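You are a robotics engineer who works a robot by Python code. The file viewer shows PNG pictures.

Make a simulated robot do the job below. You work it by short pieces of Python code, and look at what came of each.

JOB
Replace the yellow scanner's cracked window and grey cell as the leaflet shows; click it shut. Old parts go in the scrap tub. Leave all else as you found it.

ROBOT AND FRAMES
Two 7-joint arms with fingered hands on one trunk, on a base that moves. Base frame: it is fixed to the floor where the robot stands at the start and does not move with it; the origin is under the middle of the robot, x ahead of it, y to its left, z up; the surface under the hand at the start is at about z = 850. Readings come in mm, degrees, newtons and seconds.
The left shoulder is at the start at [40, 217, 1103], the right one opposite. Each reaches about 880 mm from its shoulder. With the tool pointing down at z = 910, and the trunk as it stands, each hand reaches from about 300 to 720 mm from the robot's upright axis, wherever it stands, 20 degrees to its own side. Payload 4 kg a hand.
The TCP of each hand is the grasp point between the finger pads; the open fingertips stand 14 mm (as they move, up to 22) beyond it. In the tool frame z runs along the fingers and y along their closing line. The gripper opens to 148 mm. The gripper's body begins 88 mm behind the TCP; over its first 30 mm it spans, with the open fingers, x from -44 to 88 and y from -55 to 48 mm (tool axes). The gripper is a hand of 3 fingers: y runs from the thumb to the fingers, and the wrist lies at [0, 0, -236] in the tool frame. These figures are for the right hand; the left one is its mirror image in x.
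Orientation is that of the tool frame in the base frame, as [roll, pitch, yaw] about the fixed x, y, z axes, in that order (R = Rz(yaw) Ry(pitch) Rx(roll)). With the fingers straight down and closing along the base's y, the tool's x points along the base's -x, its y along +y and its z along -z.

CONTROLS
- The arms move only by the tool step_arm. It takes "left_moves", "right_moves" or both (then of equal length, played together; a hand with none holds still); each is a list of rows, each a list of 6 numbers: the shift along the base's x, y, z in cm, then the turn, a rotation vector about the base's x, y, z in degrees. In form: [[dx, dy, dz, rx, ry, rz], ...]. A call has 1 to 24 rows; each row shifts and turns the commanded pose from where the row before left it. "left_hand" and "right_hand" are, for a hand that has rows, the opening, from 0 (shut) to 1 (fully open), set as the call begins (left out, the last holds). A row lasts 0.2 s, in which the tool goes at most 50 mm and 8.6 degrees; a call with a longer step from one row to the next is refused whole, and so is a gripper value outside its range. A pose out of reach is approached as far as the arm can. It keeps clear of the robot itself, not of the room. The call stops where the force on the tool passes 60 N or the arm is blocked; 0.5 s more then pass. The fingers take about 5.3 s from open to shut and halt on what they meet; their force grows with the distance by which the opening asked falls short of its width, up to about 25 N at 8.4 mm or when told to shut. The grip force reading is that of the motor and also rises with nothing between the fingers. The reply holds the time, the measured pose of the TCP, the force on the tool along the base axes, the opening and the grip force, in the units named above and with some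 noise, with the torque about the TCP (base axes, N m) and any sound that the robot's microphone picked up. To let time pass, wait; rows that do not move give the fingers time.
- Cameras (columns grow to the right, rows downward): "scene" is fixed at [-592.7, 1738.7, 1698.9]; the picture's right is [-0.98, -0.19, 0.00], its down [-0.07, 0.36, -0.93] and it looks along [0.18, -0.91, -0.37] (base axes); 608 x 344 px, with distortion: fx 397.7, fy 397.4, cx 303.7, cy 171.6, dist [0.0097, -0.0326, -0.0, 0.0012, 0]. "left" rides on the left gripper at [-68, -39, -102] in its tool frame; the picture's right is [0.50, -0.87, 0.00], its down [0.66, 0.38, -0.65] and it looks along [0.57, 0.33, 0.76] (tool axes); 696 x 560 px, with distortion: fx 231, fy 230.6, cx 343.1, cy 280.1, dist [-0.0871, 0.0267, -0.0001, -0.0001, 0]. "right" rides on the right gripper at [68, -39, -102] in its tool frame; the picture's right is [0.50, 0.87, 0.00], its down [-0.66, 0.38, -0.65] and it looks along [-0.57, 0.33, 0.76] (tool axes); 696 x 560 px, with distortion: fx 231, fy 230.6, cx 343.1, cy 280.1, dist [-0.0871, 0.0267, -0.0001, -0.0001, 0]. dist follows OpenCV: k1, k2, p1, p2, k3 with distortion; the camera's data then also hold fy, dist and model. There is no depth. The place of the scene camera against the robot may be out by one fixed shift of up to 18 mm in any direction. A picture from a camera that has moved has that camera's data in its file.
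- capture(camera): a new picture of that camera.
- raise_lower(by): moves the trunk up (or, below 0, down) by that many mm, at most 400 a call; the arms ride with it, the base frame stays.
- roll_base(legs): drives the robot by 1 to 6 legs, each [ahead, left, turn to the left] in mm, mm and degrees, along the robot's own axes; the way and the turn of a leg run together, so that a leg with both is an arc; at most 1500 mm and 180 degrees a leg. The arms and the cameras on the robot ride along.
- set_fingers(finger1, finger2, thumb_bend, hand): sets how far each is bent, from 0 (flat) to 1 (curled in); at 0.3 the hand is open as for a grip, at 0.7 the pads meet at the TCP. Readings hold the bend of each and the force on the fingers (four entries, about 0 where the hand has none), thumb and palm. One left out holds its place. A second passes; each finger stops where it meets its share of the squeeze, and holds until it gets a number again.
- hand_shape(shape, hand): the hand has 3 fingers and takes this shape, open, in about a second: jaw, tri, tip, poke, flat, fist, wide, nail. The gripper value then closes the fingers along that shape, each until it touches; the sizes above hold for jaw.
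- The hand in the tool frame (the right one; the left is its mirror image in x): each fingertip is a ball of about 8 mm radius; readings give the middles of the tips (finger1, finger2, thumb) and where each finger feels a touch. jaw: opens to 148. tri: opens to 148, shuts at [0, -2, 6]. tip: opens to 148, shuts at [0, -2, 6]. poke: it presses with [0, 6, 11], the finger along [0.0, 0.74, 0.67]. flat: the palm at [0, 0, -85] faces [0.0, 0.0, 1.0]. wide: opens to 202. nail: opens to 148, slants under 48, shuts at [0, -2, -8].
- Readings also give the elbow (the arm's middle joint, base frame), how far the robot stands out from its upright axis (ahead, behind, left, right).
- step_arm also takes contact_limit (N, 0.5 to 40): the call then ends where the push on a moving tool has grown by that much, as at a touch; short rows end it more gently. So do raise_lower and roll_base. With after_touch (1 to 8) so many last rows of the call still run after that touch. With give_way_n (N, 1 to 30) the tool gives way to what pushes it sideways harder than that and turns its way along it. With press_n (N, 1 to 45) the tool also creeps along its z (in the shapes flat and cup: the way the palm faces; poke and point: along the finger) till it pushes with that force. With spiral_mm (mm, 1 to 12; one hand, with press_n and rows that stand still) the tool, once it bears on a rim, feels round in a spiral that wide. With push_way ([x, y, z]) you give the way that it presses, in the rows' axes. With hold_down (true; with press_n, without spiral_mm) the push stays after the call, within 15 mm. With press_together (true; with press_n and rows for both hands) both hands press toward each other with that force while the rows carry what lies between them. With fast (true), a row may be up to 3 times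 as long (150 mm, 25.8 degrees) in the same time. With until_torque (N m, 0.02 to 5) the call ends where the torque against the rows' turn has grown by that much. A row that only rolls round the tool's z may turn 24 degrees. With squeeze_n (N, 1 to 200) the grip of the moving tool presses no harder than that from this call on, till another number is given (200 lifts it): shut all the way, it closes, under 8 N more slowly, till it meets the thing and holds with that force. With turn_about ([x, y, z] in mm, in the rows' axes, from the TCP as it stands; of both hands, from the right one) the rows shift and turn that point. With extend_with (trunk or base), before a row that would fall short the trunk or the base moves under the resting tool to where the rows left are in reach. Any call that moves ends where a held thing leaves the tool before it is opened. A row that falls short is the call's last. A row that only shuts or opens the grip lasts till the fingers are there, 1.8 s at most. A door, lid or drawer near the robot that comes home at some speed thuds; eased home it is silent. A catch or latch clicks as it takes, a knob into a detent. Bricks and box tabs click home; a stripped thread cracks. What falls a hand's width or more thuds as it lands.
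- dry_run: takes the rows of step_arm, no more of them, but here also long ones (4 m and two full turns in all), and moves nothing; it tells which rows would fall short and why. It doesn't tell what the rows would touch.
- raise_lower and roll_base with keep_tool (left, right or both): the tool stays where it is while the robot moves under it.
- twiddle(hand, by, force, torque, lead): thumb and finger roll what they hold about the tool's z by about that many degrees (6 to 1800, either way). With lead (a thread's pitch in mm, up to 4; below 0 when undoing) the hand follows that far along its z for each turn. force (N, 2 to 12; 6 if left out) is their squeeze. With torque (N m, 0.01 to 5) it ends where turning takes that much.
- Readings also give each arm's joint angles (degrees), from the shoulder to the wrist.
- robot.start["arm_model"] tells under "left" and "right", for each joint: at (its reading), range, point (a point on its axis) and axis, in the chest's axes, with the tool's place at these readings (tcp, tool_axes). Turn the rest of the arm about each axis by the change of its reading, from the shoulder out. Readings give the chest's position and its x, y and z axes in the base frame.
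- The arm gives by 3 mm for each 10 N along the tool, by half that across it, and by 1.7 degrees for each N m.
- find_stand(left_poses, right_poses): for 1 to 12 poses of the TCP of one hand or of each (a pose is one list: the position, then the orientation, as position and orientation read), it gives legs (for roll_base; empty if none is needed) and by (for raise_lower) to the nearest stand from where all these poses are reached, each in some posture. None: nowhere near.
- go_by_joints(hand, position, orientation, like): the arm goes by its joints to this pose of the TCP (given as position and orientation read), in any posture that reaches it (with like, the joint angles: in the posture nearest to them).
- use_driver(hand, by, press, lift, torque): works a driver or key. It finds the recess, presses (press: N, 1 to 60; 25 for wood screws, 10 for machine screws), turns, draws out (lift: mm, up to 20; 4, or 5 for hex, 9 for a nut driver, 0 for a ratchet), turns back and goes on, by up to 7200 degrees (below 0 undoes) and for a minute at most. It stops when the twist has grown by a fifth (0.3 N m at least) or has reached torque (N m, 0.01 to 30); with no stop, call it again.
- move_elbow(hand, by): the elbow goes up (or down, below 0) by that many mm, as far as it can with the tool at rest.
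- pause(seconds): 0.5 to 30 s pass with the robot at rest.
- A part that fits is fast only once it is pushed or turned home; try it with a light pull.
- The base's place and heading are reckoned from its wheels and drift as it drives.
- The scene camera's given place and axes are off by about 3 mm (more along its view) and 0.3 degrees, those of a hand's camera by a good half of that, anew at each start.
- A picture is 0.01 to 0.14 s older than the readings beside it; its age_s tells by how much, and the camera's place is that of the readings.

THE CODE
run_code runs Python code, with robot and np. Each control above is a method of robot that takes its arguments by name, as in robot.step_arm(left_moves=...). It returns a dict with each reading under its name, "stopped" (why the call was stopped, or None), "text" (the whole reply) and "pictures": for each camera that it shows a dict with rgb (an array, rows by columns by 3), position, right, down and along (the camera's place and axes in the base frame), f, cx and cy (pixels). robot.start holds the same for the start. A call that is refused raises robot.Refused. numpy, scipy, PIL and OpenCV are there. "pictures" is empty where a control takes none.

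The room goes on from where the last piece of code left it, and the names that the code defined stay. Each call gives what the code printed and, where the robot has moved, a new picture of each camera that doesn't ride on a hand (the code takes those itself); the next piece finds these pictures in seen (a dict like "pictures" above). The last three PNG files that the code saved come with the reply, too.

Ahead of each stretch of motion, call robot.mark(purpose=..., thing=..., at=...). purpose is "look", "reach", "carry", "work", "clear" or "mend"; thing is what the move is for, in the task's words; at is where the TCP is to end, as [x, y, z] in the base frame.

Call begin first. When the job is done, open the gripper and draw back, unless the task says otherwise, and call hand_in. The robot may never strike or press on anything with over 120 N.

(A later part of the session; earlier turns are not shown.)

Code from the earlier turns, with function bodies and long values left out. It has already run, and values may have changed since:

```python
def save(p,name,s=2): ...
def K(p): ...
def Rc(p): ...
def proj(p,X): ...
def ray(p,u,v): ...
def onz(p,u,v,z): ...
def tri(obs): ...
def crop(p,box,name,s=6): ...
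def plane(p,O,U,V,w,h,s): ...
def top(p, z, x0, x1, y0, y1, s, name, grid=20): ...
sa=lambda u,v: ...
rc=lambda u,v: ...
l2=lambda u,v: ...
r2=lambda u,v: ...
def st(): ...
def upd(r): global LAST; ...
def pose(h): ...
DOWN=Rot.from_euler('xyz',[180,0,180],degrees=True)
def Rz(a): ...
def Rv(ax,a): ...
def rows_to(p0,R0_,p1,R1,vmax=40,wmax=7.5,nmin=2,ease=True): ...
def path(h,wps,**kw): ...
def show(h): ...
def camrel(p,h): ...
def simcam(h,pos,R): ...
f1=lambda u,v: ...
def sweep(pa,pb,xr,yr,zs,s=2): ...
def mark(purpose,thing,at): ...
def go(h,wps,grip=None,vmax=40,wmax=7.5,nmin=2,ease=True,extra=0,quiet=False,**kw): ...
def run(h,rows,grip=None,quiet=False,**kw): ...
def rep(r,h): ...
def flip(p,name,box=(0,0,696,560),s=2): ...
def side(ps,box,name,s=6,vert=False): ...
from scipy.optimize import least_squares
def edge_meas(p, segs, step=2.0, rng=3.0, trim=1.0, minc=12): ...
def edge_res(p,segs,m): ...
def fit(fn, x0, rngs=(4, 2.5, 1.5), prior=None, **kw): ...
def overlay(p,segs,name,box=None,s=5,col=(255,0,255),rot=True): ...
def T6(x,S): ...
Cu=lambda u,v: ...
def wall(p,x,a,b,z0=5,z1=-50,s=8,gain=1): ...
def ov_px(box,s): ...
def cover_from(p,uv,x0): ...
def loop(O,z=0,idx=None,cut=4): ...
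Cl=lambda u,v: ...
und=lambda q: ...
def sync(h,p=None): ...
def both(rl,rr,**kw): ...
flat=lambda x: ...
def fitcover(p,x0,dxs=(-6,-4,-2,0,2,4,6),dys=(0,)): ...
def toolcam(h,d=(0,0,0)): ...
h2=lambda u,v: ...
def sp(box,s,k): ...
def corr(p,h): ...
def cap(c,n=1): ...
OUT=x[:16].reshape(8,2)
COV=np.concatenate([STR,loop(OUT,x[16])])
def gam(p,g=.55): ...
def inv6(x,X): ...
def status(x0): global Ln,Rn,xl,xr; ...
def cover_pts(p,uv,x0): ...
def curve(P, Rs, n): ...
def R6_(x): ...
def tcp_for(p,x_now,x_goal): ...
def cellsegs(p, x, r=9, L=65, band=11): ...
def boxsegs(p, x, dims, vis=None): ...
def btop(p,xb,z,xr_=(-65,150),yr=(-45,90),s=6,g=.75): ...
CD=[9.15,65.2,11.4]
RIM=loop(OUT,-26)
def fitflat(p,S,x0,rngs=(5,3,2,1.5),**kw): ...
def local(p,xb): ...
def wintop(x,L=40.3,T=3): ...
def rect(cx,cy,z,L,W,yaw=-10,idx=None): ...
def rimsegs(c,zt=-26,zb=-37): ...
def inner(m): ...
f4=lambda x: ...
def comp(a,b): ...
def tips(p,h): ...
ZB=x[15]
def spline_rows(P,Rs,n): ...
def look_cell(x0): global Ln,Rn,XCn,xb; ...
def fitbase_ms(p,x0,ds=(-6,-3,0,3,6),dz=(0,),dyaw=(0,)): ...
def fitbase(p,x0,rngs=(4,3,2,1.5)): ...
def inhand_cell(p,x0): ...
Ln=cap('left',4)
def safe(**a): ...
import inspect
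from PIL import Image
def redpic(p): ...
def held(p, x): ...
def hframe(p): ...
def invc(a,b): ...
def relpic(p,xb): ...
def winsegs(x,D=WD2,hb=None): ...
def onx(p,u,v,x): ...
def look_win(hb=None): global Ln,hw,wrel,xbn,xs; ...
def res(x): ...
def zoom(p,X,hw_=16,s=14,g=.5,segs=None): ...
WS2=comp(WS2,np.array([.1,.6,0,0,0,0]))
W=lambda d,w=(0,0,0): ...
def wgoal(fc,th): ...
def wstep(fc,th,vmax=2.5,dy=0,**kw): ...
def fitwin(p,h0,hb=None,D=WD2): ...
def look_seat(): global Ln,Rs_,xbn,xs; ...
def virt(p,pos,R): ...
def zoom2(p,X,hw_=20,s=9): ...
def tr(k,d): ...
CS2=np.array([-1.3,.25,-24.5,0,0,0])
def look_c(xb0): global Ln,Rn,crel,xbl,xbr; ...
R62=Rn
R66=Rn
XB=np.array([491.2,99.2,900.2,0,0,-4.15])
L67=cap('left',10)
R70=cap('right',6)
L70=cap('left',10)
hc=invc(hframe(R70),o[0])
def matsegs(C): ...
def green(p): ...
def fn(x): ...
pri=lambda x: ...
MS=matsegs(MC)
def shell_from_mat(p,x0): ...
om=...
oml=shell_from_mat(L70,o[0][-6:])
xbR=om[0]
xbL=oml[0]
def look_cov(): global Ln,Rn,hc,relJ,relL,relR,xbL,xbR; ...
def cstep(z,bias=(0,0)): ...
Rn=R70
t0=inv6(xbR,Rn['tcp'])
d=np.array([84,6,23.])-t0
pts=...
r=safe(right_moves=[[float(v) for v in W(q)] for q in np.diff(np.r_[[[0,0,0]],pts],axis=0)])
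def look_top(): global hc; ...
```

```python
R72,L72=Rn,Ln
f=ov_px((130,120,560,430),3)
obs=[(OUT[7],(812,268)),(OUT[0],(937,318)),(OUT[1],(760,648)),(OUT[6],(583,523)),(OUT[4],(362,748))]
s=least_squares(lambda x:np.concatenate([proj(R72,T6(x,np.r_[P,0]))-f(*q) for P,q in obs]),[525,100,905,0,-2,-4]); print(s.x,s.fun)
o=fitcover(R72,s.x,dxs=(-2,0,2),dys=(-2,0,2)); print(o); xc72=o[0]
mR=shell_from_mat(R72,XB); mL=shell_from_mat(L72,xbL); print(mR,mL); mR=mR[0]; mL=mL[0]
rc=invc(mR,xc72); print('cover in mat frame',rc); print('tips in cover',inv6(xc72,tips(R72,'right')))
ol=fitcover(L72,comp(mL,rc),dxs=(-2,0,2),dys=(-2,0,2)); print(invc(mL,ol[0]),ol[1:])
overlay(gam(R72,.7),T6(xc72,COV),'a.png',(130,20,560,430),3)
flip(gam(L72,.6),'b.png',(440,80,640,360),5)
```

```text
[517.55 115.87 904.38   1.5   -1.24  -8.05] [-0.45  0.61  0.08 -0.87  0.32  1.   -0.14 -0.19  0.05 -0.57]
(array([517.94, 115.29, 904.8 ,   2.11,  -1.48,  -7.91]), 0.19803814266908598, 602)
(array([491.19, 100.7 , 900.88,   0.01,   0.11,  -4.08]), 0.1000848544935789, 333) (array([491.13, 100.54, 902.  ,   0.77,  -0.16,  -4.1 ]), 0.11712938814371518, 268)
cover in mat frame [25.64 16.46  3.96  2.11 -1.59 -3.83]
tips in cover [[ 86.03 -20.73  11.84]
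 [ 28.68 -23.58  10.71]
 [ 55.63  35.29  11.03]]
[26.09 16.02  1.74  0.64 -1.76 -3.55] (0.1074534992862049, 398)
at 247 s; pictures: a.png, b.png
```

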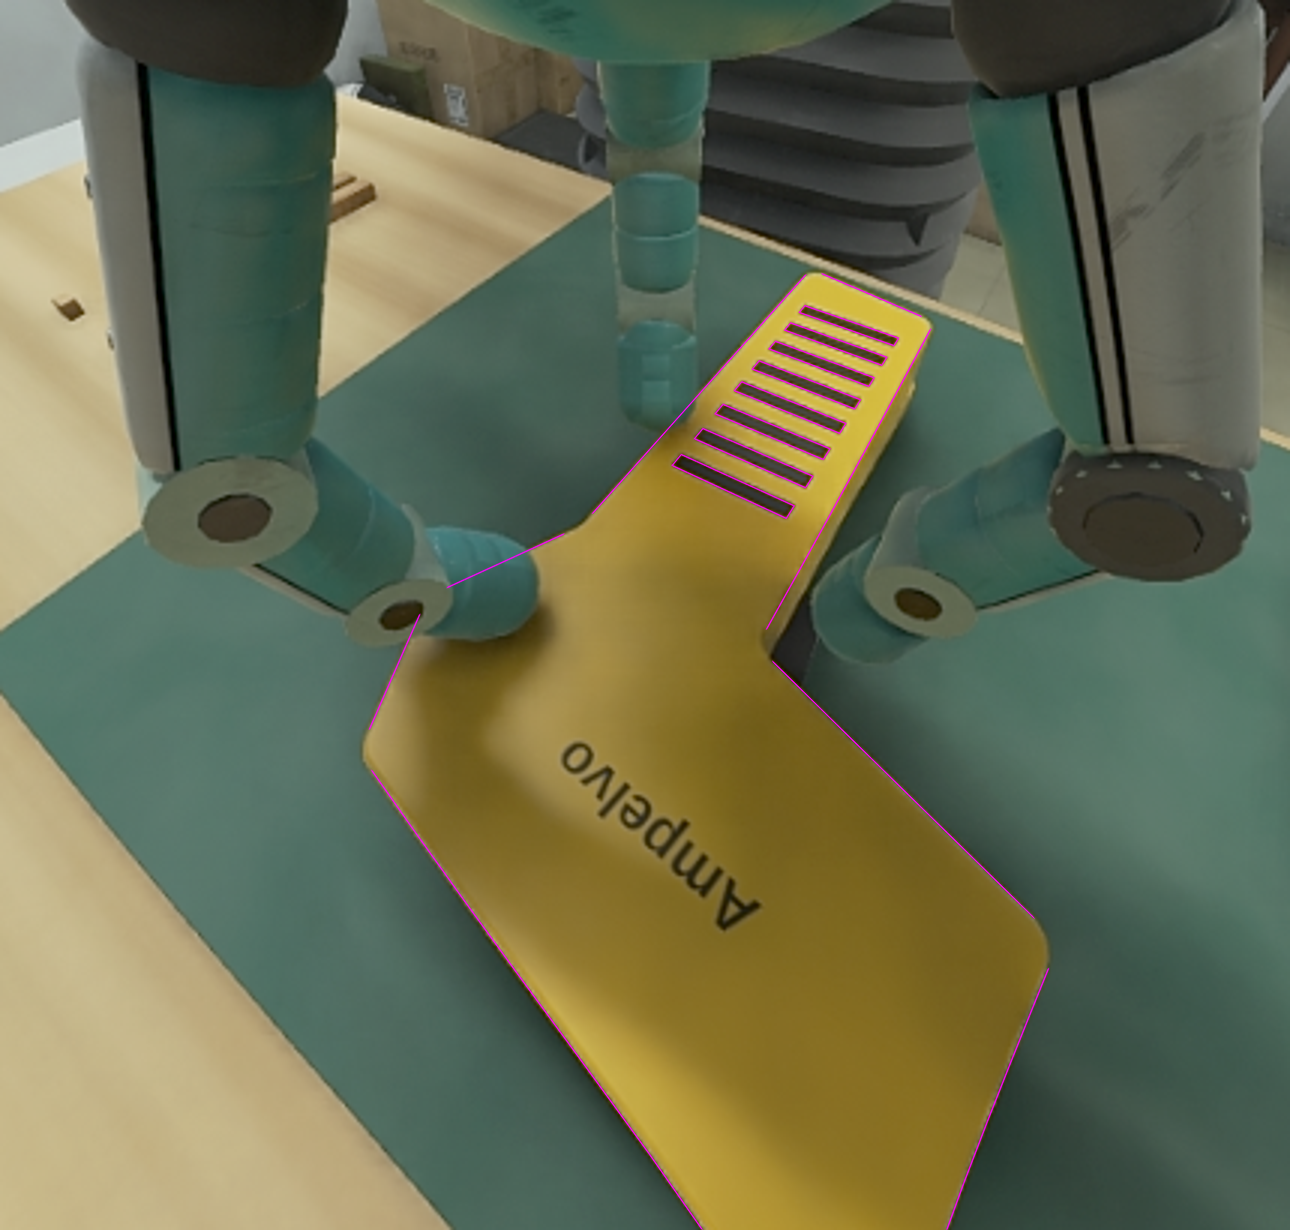

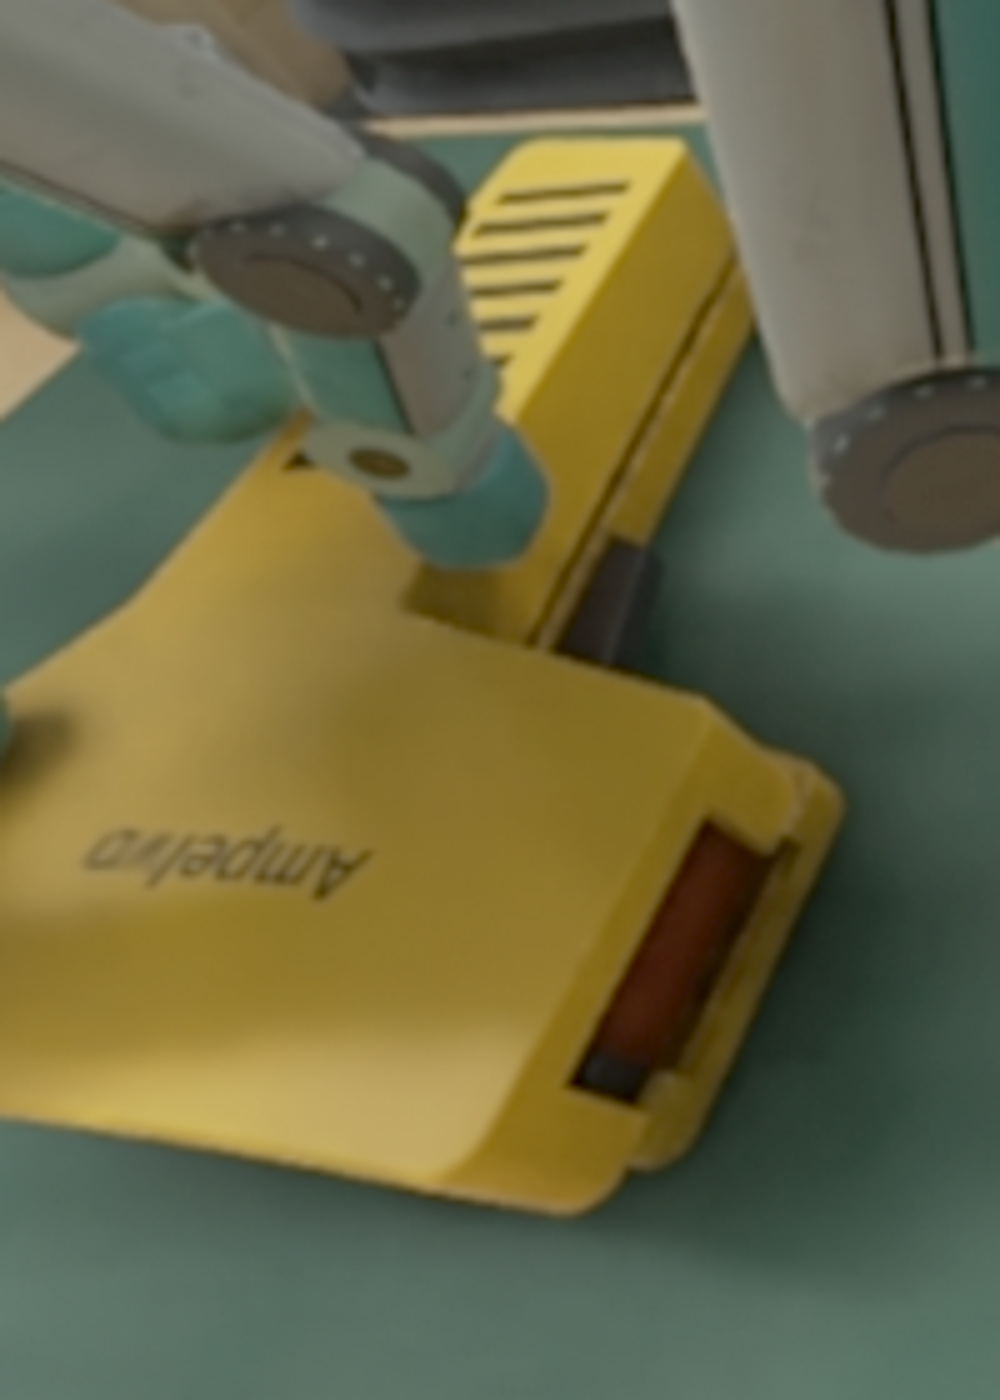

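```python
sync('right',R72); pr,Rr=pose('right'); RCv=Rz(180+xc72[5]-1)*DOWN
mark('mend','scanner cover',T6(xc72,np.array([22,-10,-4])))
pg=T6(flat(xc72),np.array([21,-16,24.]))
rr=[[0,0,.3,0,0,0],[0,0,.7,0,0,0]]+spline_rows([pr+[0,0,10],pr*.5+pg*.5+[0,0,9],pg],[Rr,RCv],4)
r=safe(right_moves=rr); rep(r,'right')
r=upd(robot.set_fingers(finger1=.575,finger2=.575,thumb_bend=.46,hand='right')); rep(r,'right')
R73=cap('right',6); L73=cap('left',10); o=fitcover(R73,xc72,dxs=(-3,0,3),dys=(-3,0,3)); print(o); xc73=o[0]; print(inv6(xc73,tips(R73,'right')),inv6(xc73,R73['tcp']))
overlay(gam(R73,.7),T6(xc73,COV),'a.png',(130,20,560,430),3)
flip(gam(L73,.6),'b.png',(440,80,696,360),4)
```

```text
time_s: 248.1 | position: [572.2, 99.0, 932.5] | orientation: [-179.4, 0.3, -5.9] | force: [0.6, -0.3, 0.4] | wrist_torque: [0.01, 0.0, 0.01] | grip_width: 49.7 | finger_force: 0.0 | shape: fingers | bend: [0.57, 0.55, 0.52] | finger forces: [0.0, 0.0, 0.0, 0.1, 0.0, 0.0] | fingertips: [[27.8, 15.5, 5.4], [-29.9, 15.4, 10.2], [-0.3, -41.7, 6.0]] | joint angles: [104.5, -11.5, -108.1, 46.1, -96.6, 102.3, -61.5] | elbow: [381.5, -116.8, 1181.5] | right joints allow a turn about the tool's z of: [240.0, -110.0] | chest position: [5.5, 0.9, 1101.5] | stopped in row 3 (right hand): the held thing left the tool; the commanded pose is now the measured one
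time_s: 249.2 | position: [572.5, 99.2, 932.1] | orientation: [-179.4, 0.4, -5.9] | force: [-0.2, 0.1, 0.4] | mean force: [0.3, 0.33, 0.24] | wrist_torque: [-0.01, 0.01, 0.02] | grip_width: 59.3 | finger_force: 0.0 | shape: fingers | bend: [0.57, 0.57, 0.46] | finger forces: [0.0, 0.1, 0.1, 0.1, 0.1, 0.0] | fingertips: [[27.8, 15.5, 5.4], [-27.5, 15.8, 5.5], [-0.9, -52.6, 6.5]] | joint angles: [104.4, -11.6, -108.1, 45.9, -96.6, 102.4, -61.7] | elbow: [384.2, -115.5, 1180.4] | chest position: [5.7, 1.1, 1101.5]
(array([518.93, 113.9 , 901.77,   1.17,  -2.75,  -8.  ]), 0.10407550108260985, 607)
[[ 83.82 -22.3   18.94]
 [ 28.65 -24.32  22.13]
 [ 52.96  44.86  18.88]] [55.91 -7.61 25.83]
at 249 s; pictures: scene, a.png, b.png
```

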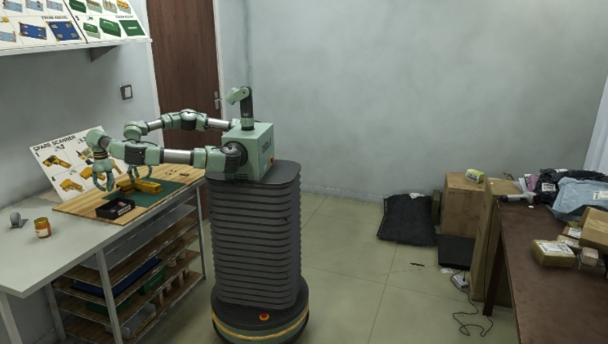

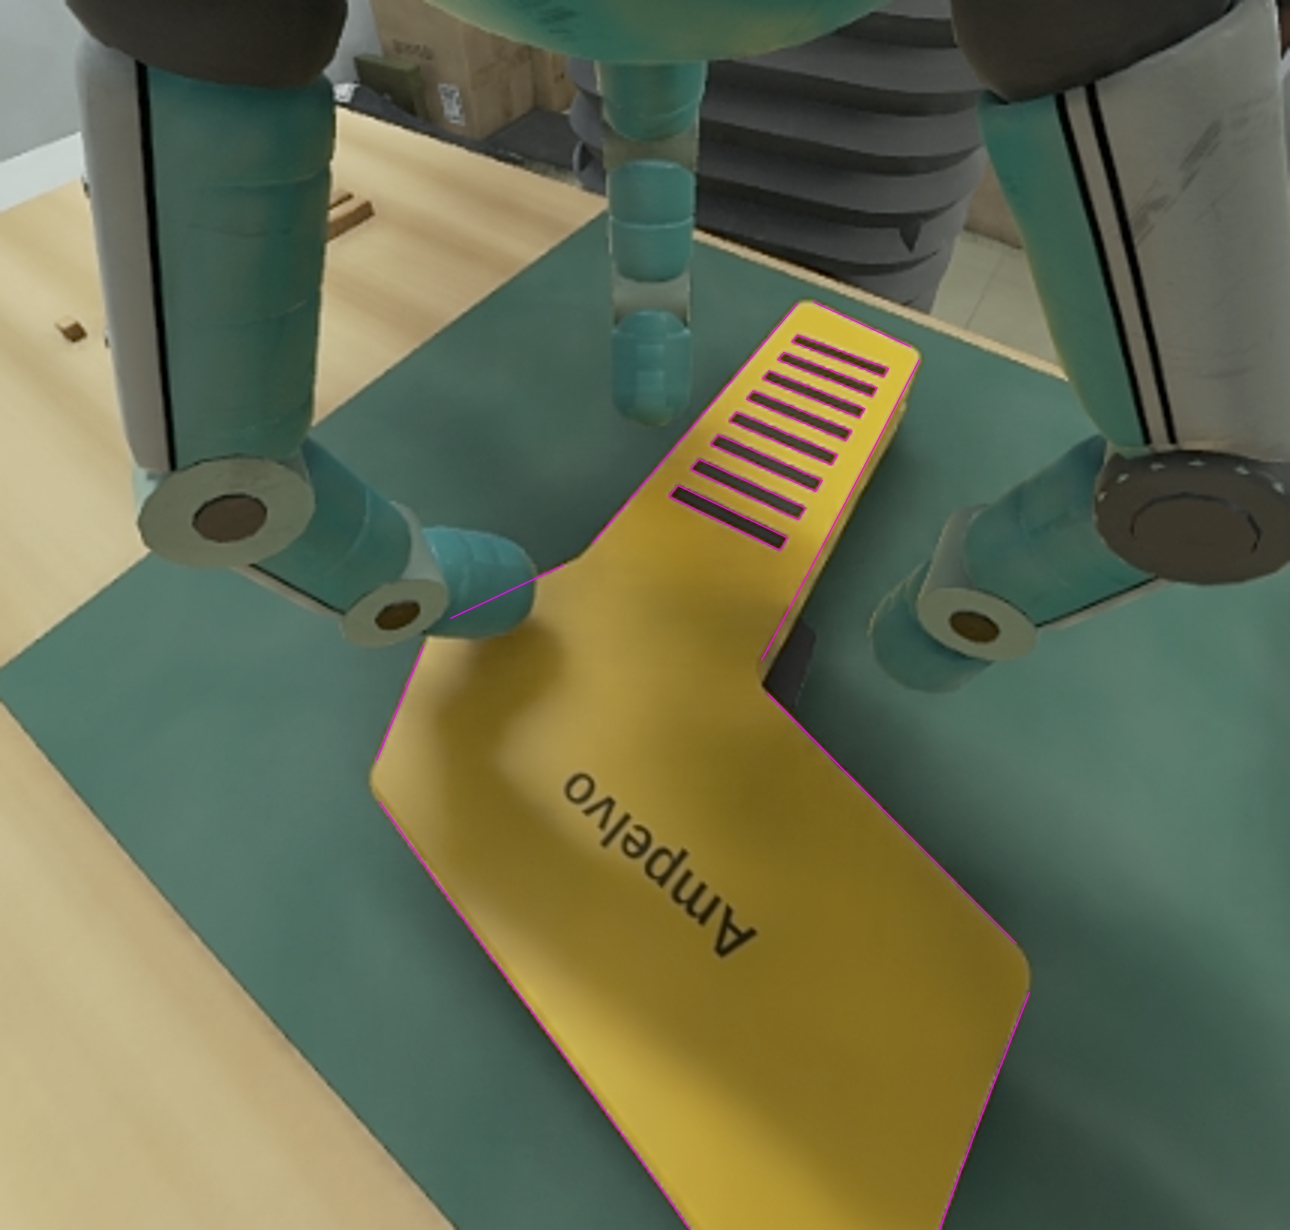

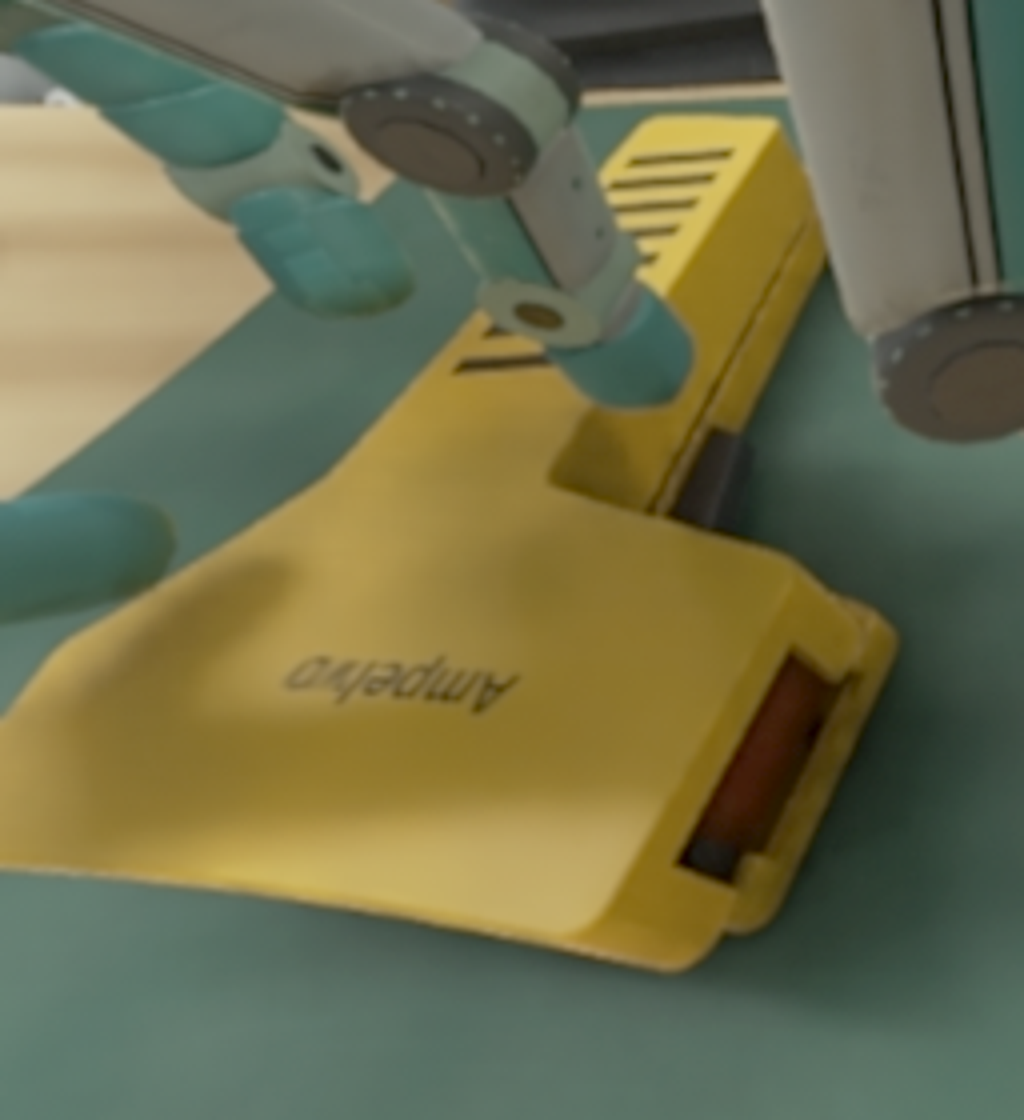

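```python
sync('right',R73); pr,Rr=pose('right'); RCv=R6_(xc73)*Rz(179)*DOWN
P=[pr]+[T6(xc73,np.array(q,float)) for q in([30,-15,27],[21.5,-17,20],[21.5,-17,8])]
r=safe(right_moves=spline_rows(P,[Rr,RCv],7)); rep(r,'right')
R74=cap('right',6); o=fitcover(R74,xc73,dxs=(-3,0,3),dys=(-3,0,3)); print(o); xc74=o[0]; t=inv6(xc74,tips(R74,'right')); t0=inv6(xc74,R74['tcp']); print(t,t0)
assert o[2]>450 and abs(t0[1]+17)<3.5 and abs(t0[0]-21.5)<4
Rs_=R6_(xc74); dz=-10.5-t[:,2].mean(); dy=-27.8-t[:2,1].mean(); dx=22-t0[0]
r=run('right',[W([dx*.5,0,dz*.4]),W([dx*.5,dy*.2,dz*.4]),W([0,dy*.5,dz*.2]),W([0,dy*.3,0])])
r=upd(robot.set_fingers(thumb_bend=.605,hand='right')); rep(r,'right')
R75=cap('right',6); L75=cap('left',8); o=fitcover(R75,xc74,dxs=(-3,0,3),dys=(-3,0,3)); print(o); xc75=o[0]; print(inv6(xc75,tips(R75,'right')),inv6(xc75,R75['tcp']))
overlay(gam(R75,.7),T6(xc75,COV),'a.png',(130,20,560,430),2)
flip(gam(L75,.6),'b.png',(440,80,696,360),4)
```

```text
time_s: 251.2 | position: [537.4, 93.8, 912.8] | orientation: [-178.7, -2.9, -8.8] | force: [-0.1, -0.2, 0.0] | wrist_torque: [0.03, -0.02, -0.01] | grip_width: 59.3 | finger_force: 0.1 | shape: fingers | bend: [0.57, 0.57, 0.46] | finger forces: [0.0, 0.0, 0.1, 0.0, 0.0, 0.0] | fingertips: [[27.8, 15.5, 5.4], [-27.5, 15.8, 5.5], [-0.9, -52.6, 6.5]] | joint angles: [104.8, -4.7, -105.8, 67.8, -100.6, 93.6, -40.0] | elbow: [393.8, -160.4, 1186.2] | right joints allow a turn about the tool's z of: [220.0, -130.0] | chest position: [5.6, 0.9, 1101.5]
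(array([518.91, 115.31, 902.33,   0.8 ,  -2.84,  -7.94]), 0.19957909216840797, 564)
[[ 48.15 -33.36   2.9 ]
 [ -7.15 -32.8    2.74]
 [ 20.52  35.18   2.38]] [ 20.59 -17.48   8.41]
time_s: 252.4 | position: [539.7, 98.4, 899.2] | orientation: [-178.8, -2.9, -8.8] | force: [-0.6, 0.5, 0.1] | wrist_torque: [0.0, 0.01, -0.01] | grip_width: 59.3 | finger_force: 0.0 | shape: fingers | bend: [0.57, 0.57, 0.46] | finger forces: [0.1, 0.1, 0.0, 0.0, 0.0, 0.0] | fingertips: [[27.8, 15.5, 5.4], [-27.5, 15.8, 5.5], [-0.9, -52.6, 6.5]] | joint angles: [103.4, -5.7, -106.3, 66.3, -101.0, 92.7, -40.0] | elbow: [392.2, -151.6, 1176.9] | right joints allow a turn about the tool's z of: [220.0, -130.0] | chest position: [5.6, 0.9, 1101.5]
time_s: 253.6 | position: [539.4, 98.7, 899.6] | orientation: [-178.5, -3.0, -8.7] | force: [0.6, -0.1, 1.1] | mean force: [-0.26, 0.09, 0.15] | wrist_torque: [0.04, -0.06, 0.05] | grip_width: 45.6 | finger_force: 10.5 | shape: fingers | bend: [0.56, 0.56, 0.57] | finger forces: [5.6, 4.9, 0.1, 0.1, 10.3, 0.0] | fingertips: [[28.1, 17.9, 6.1], [-28.1, 18.3, 5.8], [-0.5, -36.6, 7.6]] | touch: [[27.9, 12.3, 5.9], [-27.7, 12.6, 5.9], [0.2, -30.3, 8.4]] | joint angles: [103.4, -5.7, -106.2, 66.5, -101.0, 92.6, -39.9] | elbow: [394.5, -152.7, 1178.4] | chest position: [5.4, 0.9, 1101.5]
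(array([517.32, 111.19, 902.69,   0.98,  -2.63,  -8.57]), 0.210234493178014, 556)
[[ 50.24 -26.5  -10.55]
 [ -5.96 -26.68 -10.43]
 [ 21.86  28.12 -11.84]] [22.19 -8.52 -4.44]
at 254 s; pictures: scene, a.png, b.png
```

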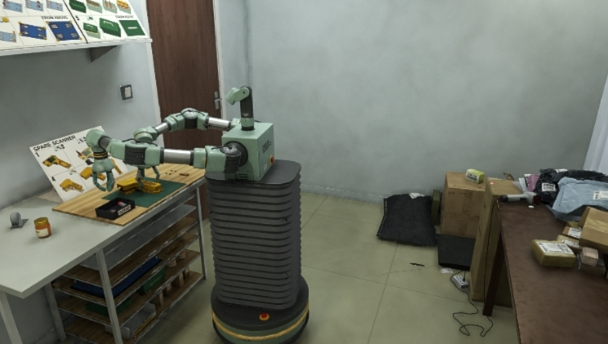

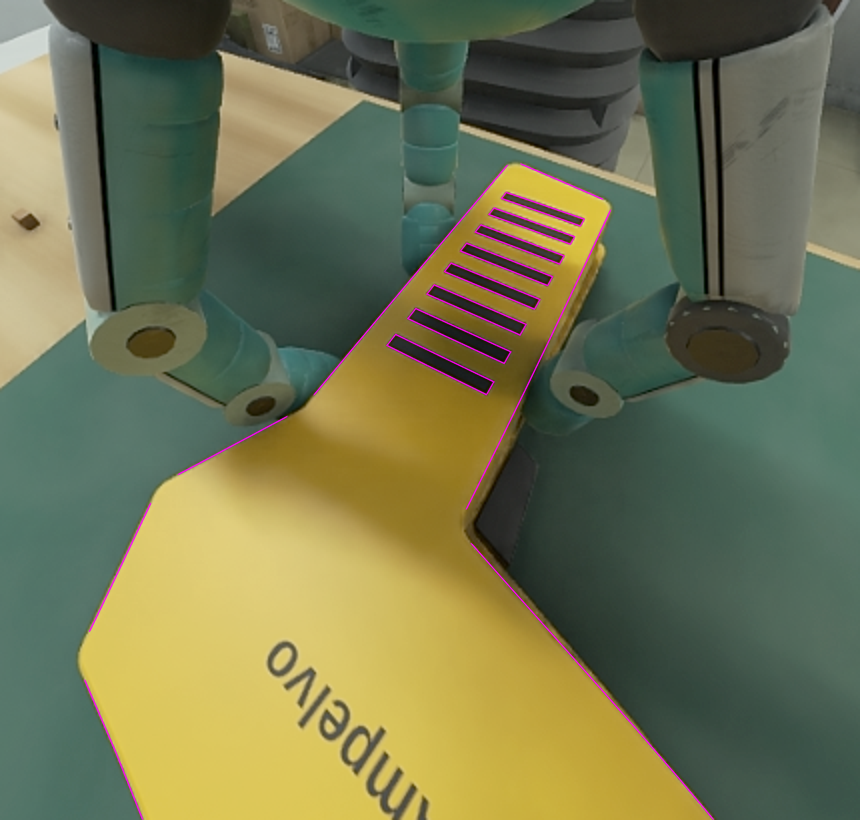

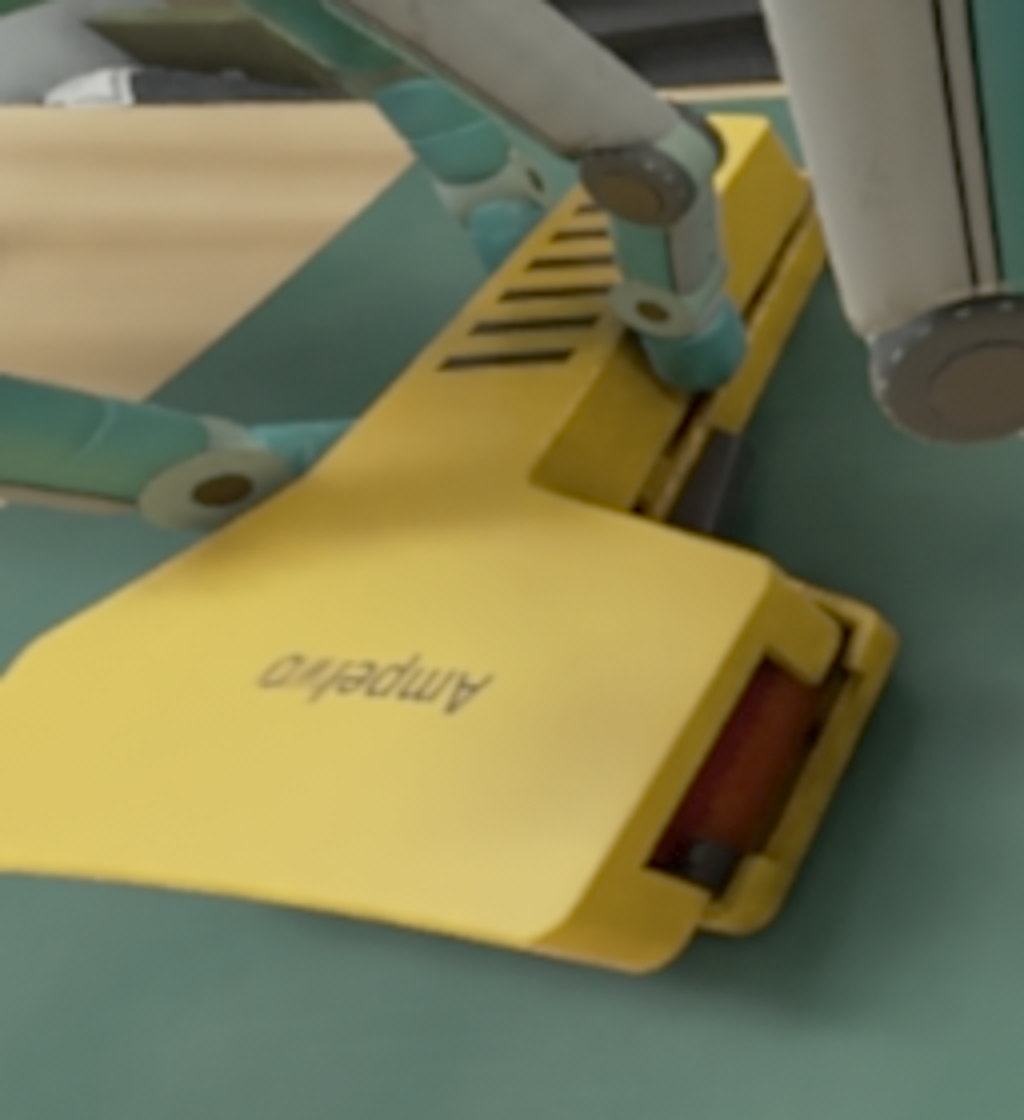

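```python
hc=invc(hframe(R75),xc75); sync('right',R75); pr,Rr=pose('right')
xg=flat(xc75); p1,R1_=tcp_for(R75,xc75,comp(xg,np.array([-1.5,2.5,10,0,0,0.]))); p2,_=tcp_for(R75,xc75,comp(xg,np.array([-1.5,2.5,28,0,0,0.])))
r=run('right',rows_to(pr,Rr,p1,R1_,nmin=3,ease=False)+[list((p2-p1)*k/10)+[0,0,0] for k in(.35,.4,.25)])
R76=cap('right',6); L76=cap('left',10)
o=fitcover(R76,held(R76,hc),dxs=(-2,0,2),dys=(-2,0,2)); print(o); hc=invc(hframe(R76),o[0])
mR=shell_from_mat(R76,XB); mL=shell_from_mat(L76,oml[0]); print(mR,mL); mR=mR[0]; mL=mL[0]
xg0=comp(xg,np.array([-2,4.5,-2,0,0,0.]))
overlay(gam(R76,.7),T6(o[0],COV),'a.png',(130,20,560,430),2)
overlay(gam(L76,.6),T6(xg0,RIM),'b.png',(440,80,696,360),4)
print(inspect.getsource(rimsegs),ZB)
```

```text
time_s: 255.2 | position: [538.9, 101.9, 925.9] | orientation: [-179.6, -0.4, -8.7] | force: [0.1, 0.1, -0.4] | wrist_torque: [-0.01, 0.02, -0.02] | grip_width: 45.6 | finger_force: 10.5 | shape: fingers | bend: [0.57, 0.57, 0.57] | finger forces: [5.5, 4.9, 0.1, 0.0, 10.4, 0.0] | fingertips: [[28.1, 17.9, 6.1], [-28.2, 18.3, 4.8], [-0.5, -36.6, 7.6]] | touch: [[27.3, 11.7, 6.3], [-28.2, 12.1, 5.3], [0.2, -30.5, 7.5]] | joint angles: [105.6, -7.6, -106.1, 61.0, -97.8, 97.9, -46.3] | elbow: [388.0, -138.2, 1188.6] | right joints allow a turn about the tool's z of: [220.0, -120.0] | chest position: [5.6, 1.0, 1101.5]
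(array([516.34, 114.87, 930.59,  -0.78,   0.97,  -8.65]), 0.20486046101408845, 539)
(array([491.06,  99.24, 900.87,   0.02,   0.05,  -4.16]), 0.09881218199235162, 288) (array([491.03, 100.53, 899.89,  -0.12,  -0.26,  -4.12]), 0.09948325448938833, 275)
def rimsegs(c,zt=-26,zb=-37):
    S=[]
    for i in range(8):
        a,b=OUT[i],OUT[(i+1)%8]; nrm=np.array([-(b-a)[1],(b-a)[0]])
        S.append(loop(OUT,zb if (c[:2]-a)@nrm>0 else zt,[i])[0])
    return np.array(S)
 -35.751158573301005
at 255 s; pictures: scene, a.png, b.png
```

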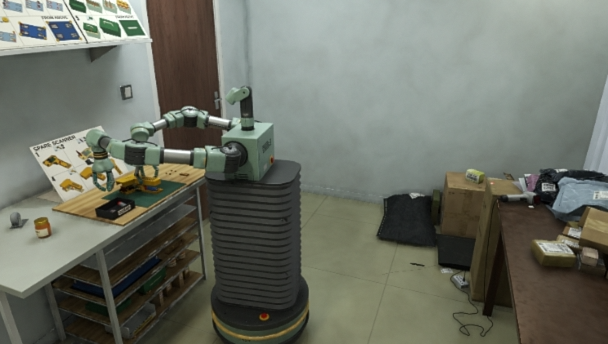

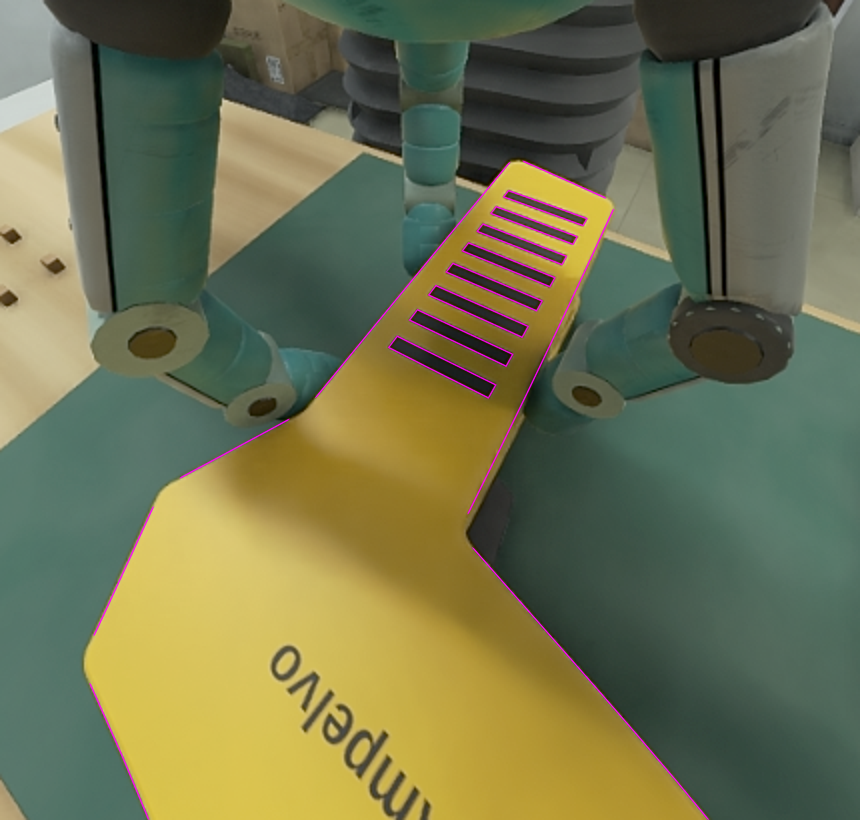

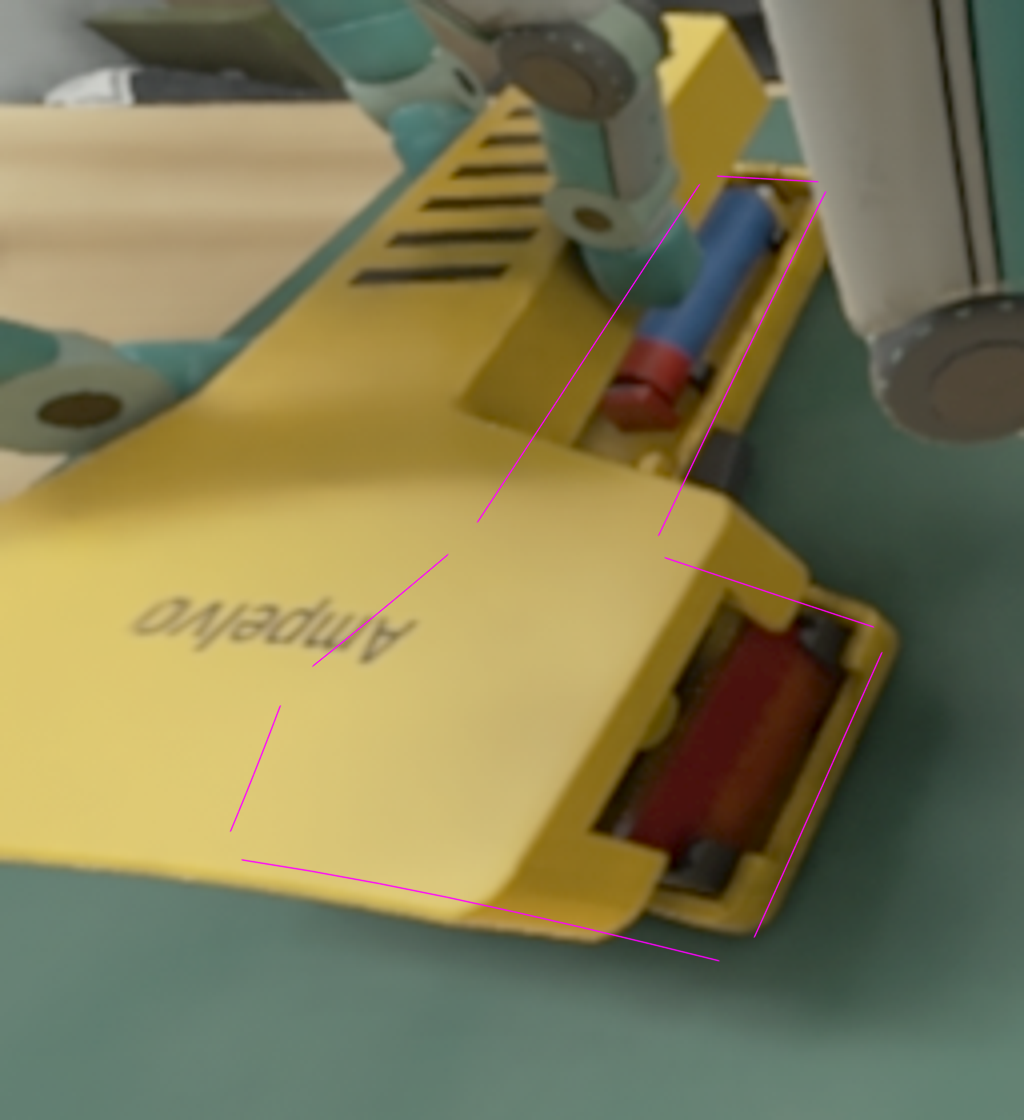

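```python
m62=shell_from_mat(R62,XB)[0]; m66=shell_from_mat(R66,XB)[0]; m67=shell_from_mat(L67,oml[0])[0]; m70L=oml[0]; m70R=om[0]
f=ov_px((130,20,500,370),3); q=relpic(R62,m62)
LG=np.array([onz(q,*f(*u),-27)[:2] for u in((498,625),(537,670),(470,870))]); print(LG)
def lug(x): P=np.c_[np.reshape(x[:6],(3,2)),np.full(3,x[6])]; return np.array([[P[0],P[1]],[P[1],P[1]*.25+P[2]*.75]])
o=fit(lambda x:[(p,T6(m,lug(x))) for p,m in((R62,m62),(R66,m66),(L67,m67))],np.r_[LG.ravel(),-27],rngs=(2.5,2,1.5),step=1,trim=.7,minc=3,prior=lambda x:(x[:6]-LG.ravel())*.1); print(o); LUG=lug(o[0])
def part(i,z,t0,t1): a,b=np.r_[OUT[i],z],np.r_[OUT[(i+1)%8],z]; return [a+(b-a)*t0,a+(b-a)*t1]
SL=np.array([part(0,ZB,.25,.72),part(1,-26,.8,.95),part(2,ZB,.08,.92),part(3,ZB,.04,.14),part(7,-26,.5,.85),LUG[0]])
def shellL(p,m,x0): return fit(lambda x:[(p,T6(comp(m,np.array([x[0],x[1],0,0,0,x[2]])),SL))],x0,rngs=(5,3,2,1.5),step=1,trim=.3,minc=4)
b0=shellL(L70,m70L,[0,0,0]); print('bias',b0)
g0=invc(mL,comp(xg0,np.array([-4,0,0,0,0,0.]))); b1=shellL(L76,mL,g0[[0,1,5]]); print(b1)
f3=lambda x:np.array([x[0],x[1],0,0,0,x[2]])
SHM=comp(f3(b1[0]),f3(-b0[0])); print('shell in mat frame',SHM)
overlay(gam(L76,.6),np.concatenate([T6(comp(mL,SHM),SL),cellsegs(L76,comp(comp(mL,SHM),CS2),*CD),wintop(comp(comp(mL,SHM),WS2))]),'b.png',(440,80,696,360),4)
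Image.fromarray(np.hstack([overlay(gam(p,.55),T6(m,np.concatenate([LUG,[part(0,ZB,.02,.72)]])),None,(260,110,340,320),5) for p,m in((R70,m70R),(R76,comp(mR,SHM)),(R75,comp(shell_from_mat(R75,XB)[0],SHM)))])).save('a.png')
print('cover in shell',invc(comp(mR,SHM),held(R76,hc)))
```

```text
[[39.42 22.61]
 [42.16 31.  ]
 [68.67 34.51]]
(array([ 38.94,  22.82,  42.17,  29.97,  68.61,  34.85, -26.31]), 0.10328400300061011, 81)
bias (array([-0.29,  0.23, -0.06]), 0.09068048927060572, 111)
(array([17.27, 17.66, -6.06]), 0.1081781845423902, 135)
shell in mat frame [17.53 17.4   0.    0.    0.   -6.  ]
cover in shell [ 6.48  0.72 29.73 -0.81  0.91  1.51]
at 255 s; pictures: b.png, a.png
```

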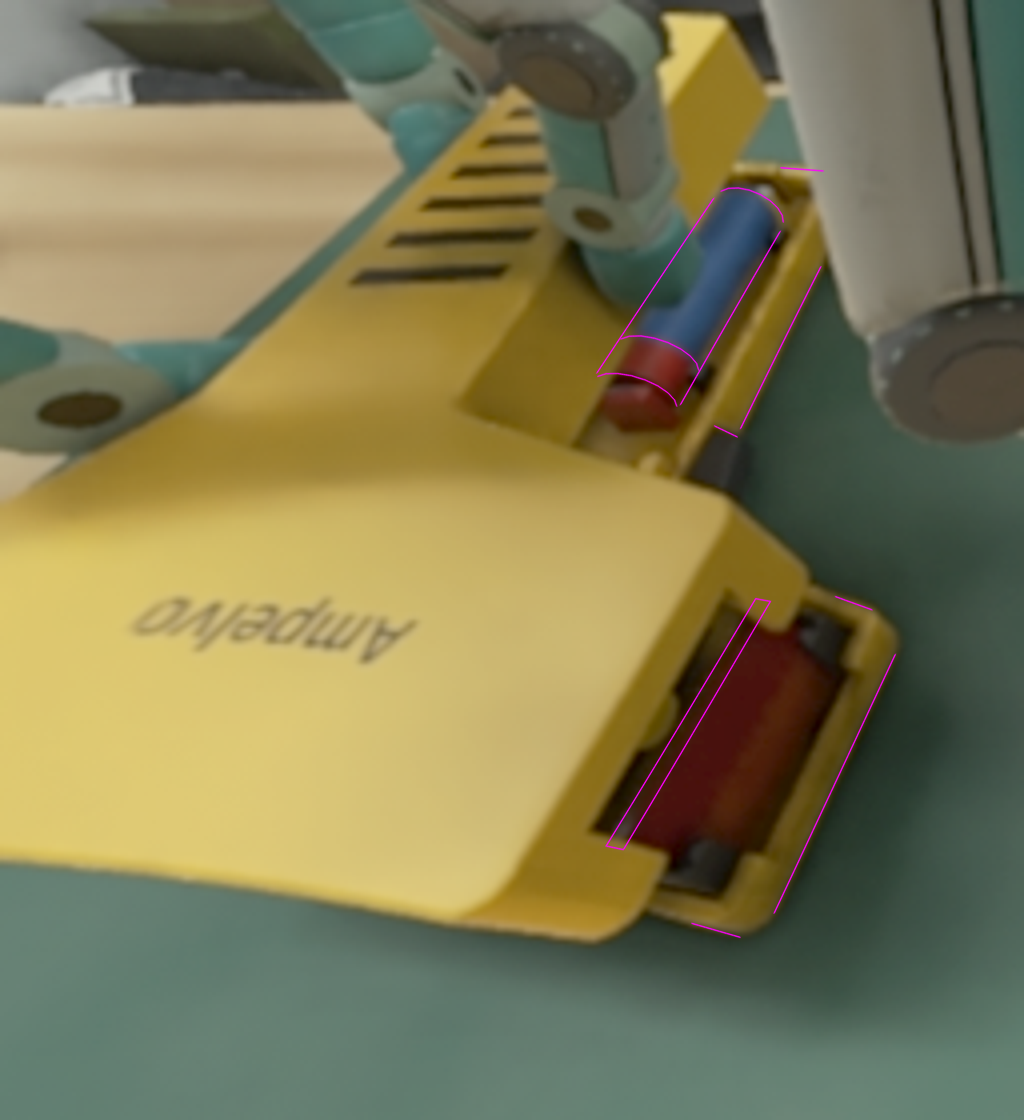

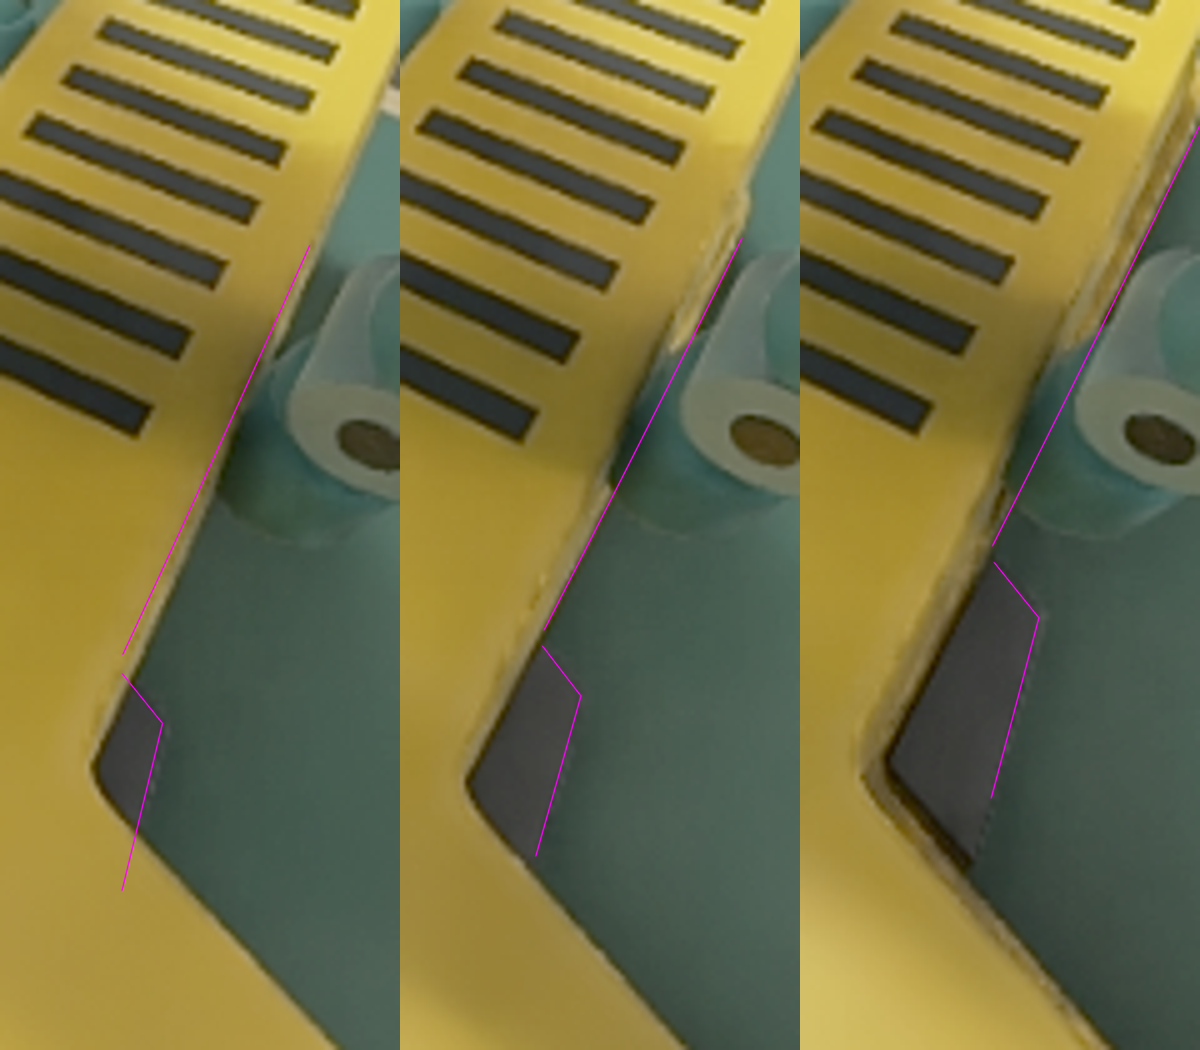

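```python
MS_old=MS.copy(); MS=inv6(SHM,MS_old.reshape(-1,3)).reshape(-1,2,3)
xbR=comp(mR,SHM); xbL=comp(mL,SHM); print(xbR)
Rn=R76; sync('right',Rn); pr,Rr=pose('right')
mark('carry','scanner cover',cstep(0)[0])
p1,R1_=cstep(25,(.4,.2)); p2,_=cstep(10.5,(.4,.2))
r=run('right',rows_to(pr,Rr,p1,R1_,nmin=3,ease=False)+[list((p2-p1)*k/10)+[0,0,0] for k in(.4,.4,.2)])
look_cov()
```

```text
[509.81 115.33 900.86   0.02   0.06 -10.15]
time_s: 256.9 | position: [532.8, 101.7, 906.2] | orientation: [-178.8, -1.0, -10.3] | force: [-0.2, 0.0, 0.0] | wrist_torque: [-0.02, 0.02, -0.01] | grip_width: 45.6 | finger_force: 10.5 | shape: fingers | bend: [0.57, 0.57, 0.57] | finger forces: [5.4, 5.0, 0.0, 0.0, 10.5, 0.1] | fingertips: [[28.1, 17.9, 6.1], [-28.2, 18.3, 4.8], [-0.5, -36.6, 7.6]] | touch: [[28.0, 12.3, 5.8], [-28.0, 11.8, 5.1], [-0.5, -30.5, 7.4]] | joint angles: [103.9, -6.1, -105.9, 65.4, -99.3, 94.5, -40.0] | elbow: [392.5, -150.0, 1181.6] | right joints allow a turn about the tool's z of: [220.0, -130.0] | chest position: [5.7, 0.9, 1101.5]
in hand [  21.91   -9.26    4.87   -1.22    1.15 -179.88] 
R [ 1.95 -0.47 10.91 -0.07  0.18 -0.17] 
L [ 1.75 -1.74 10.67  0.    0.08 -0.09] 
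J [ 1.98 -0.5  11.   -0.05  0.2  -0.15]
corner offsets [[1.8, -0.4, 11.2], [1.9, -0.4, 11.2], [2.1, -0.7, 10.6], [2.1, -0.9, 10.4], [1.8, -0.8, 10.6], [1.8, -0.8, 10.7]]
at 257 s; pictures: scene, b.png, a.png
```

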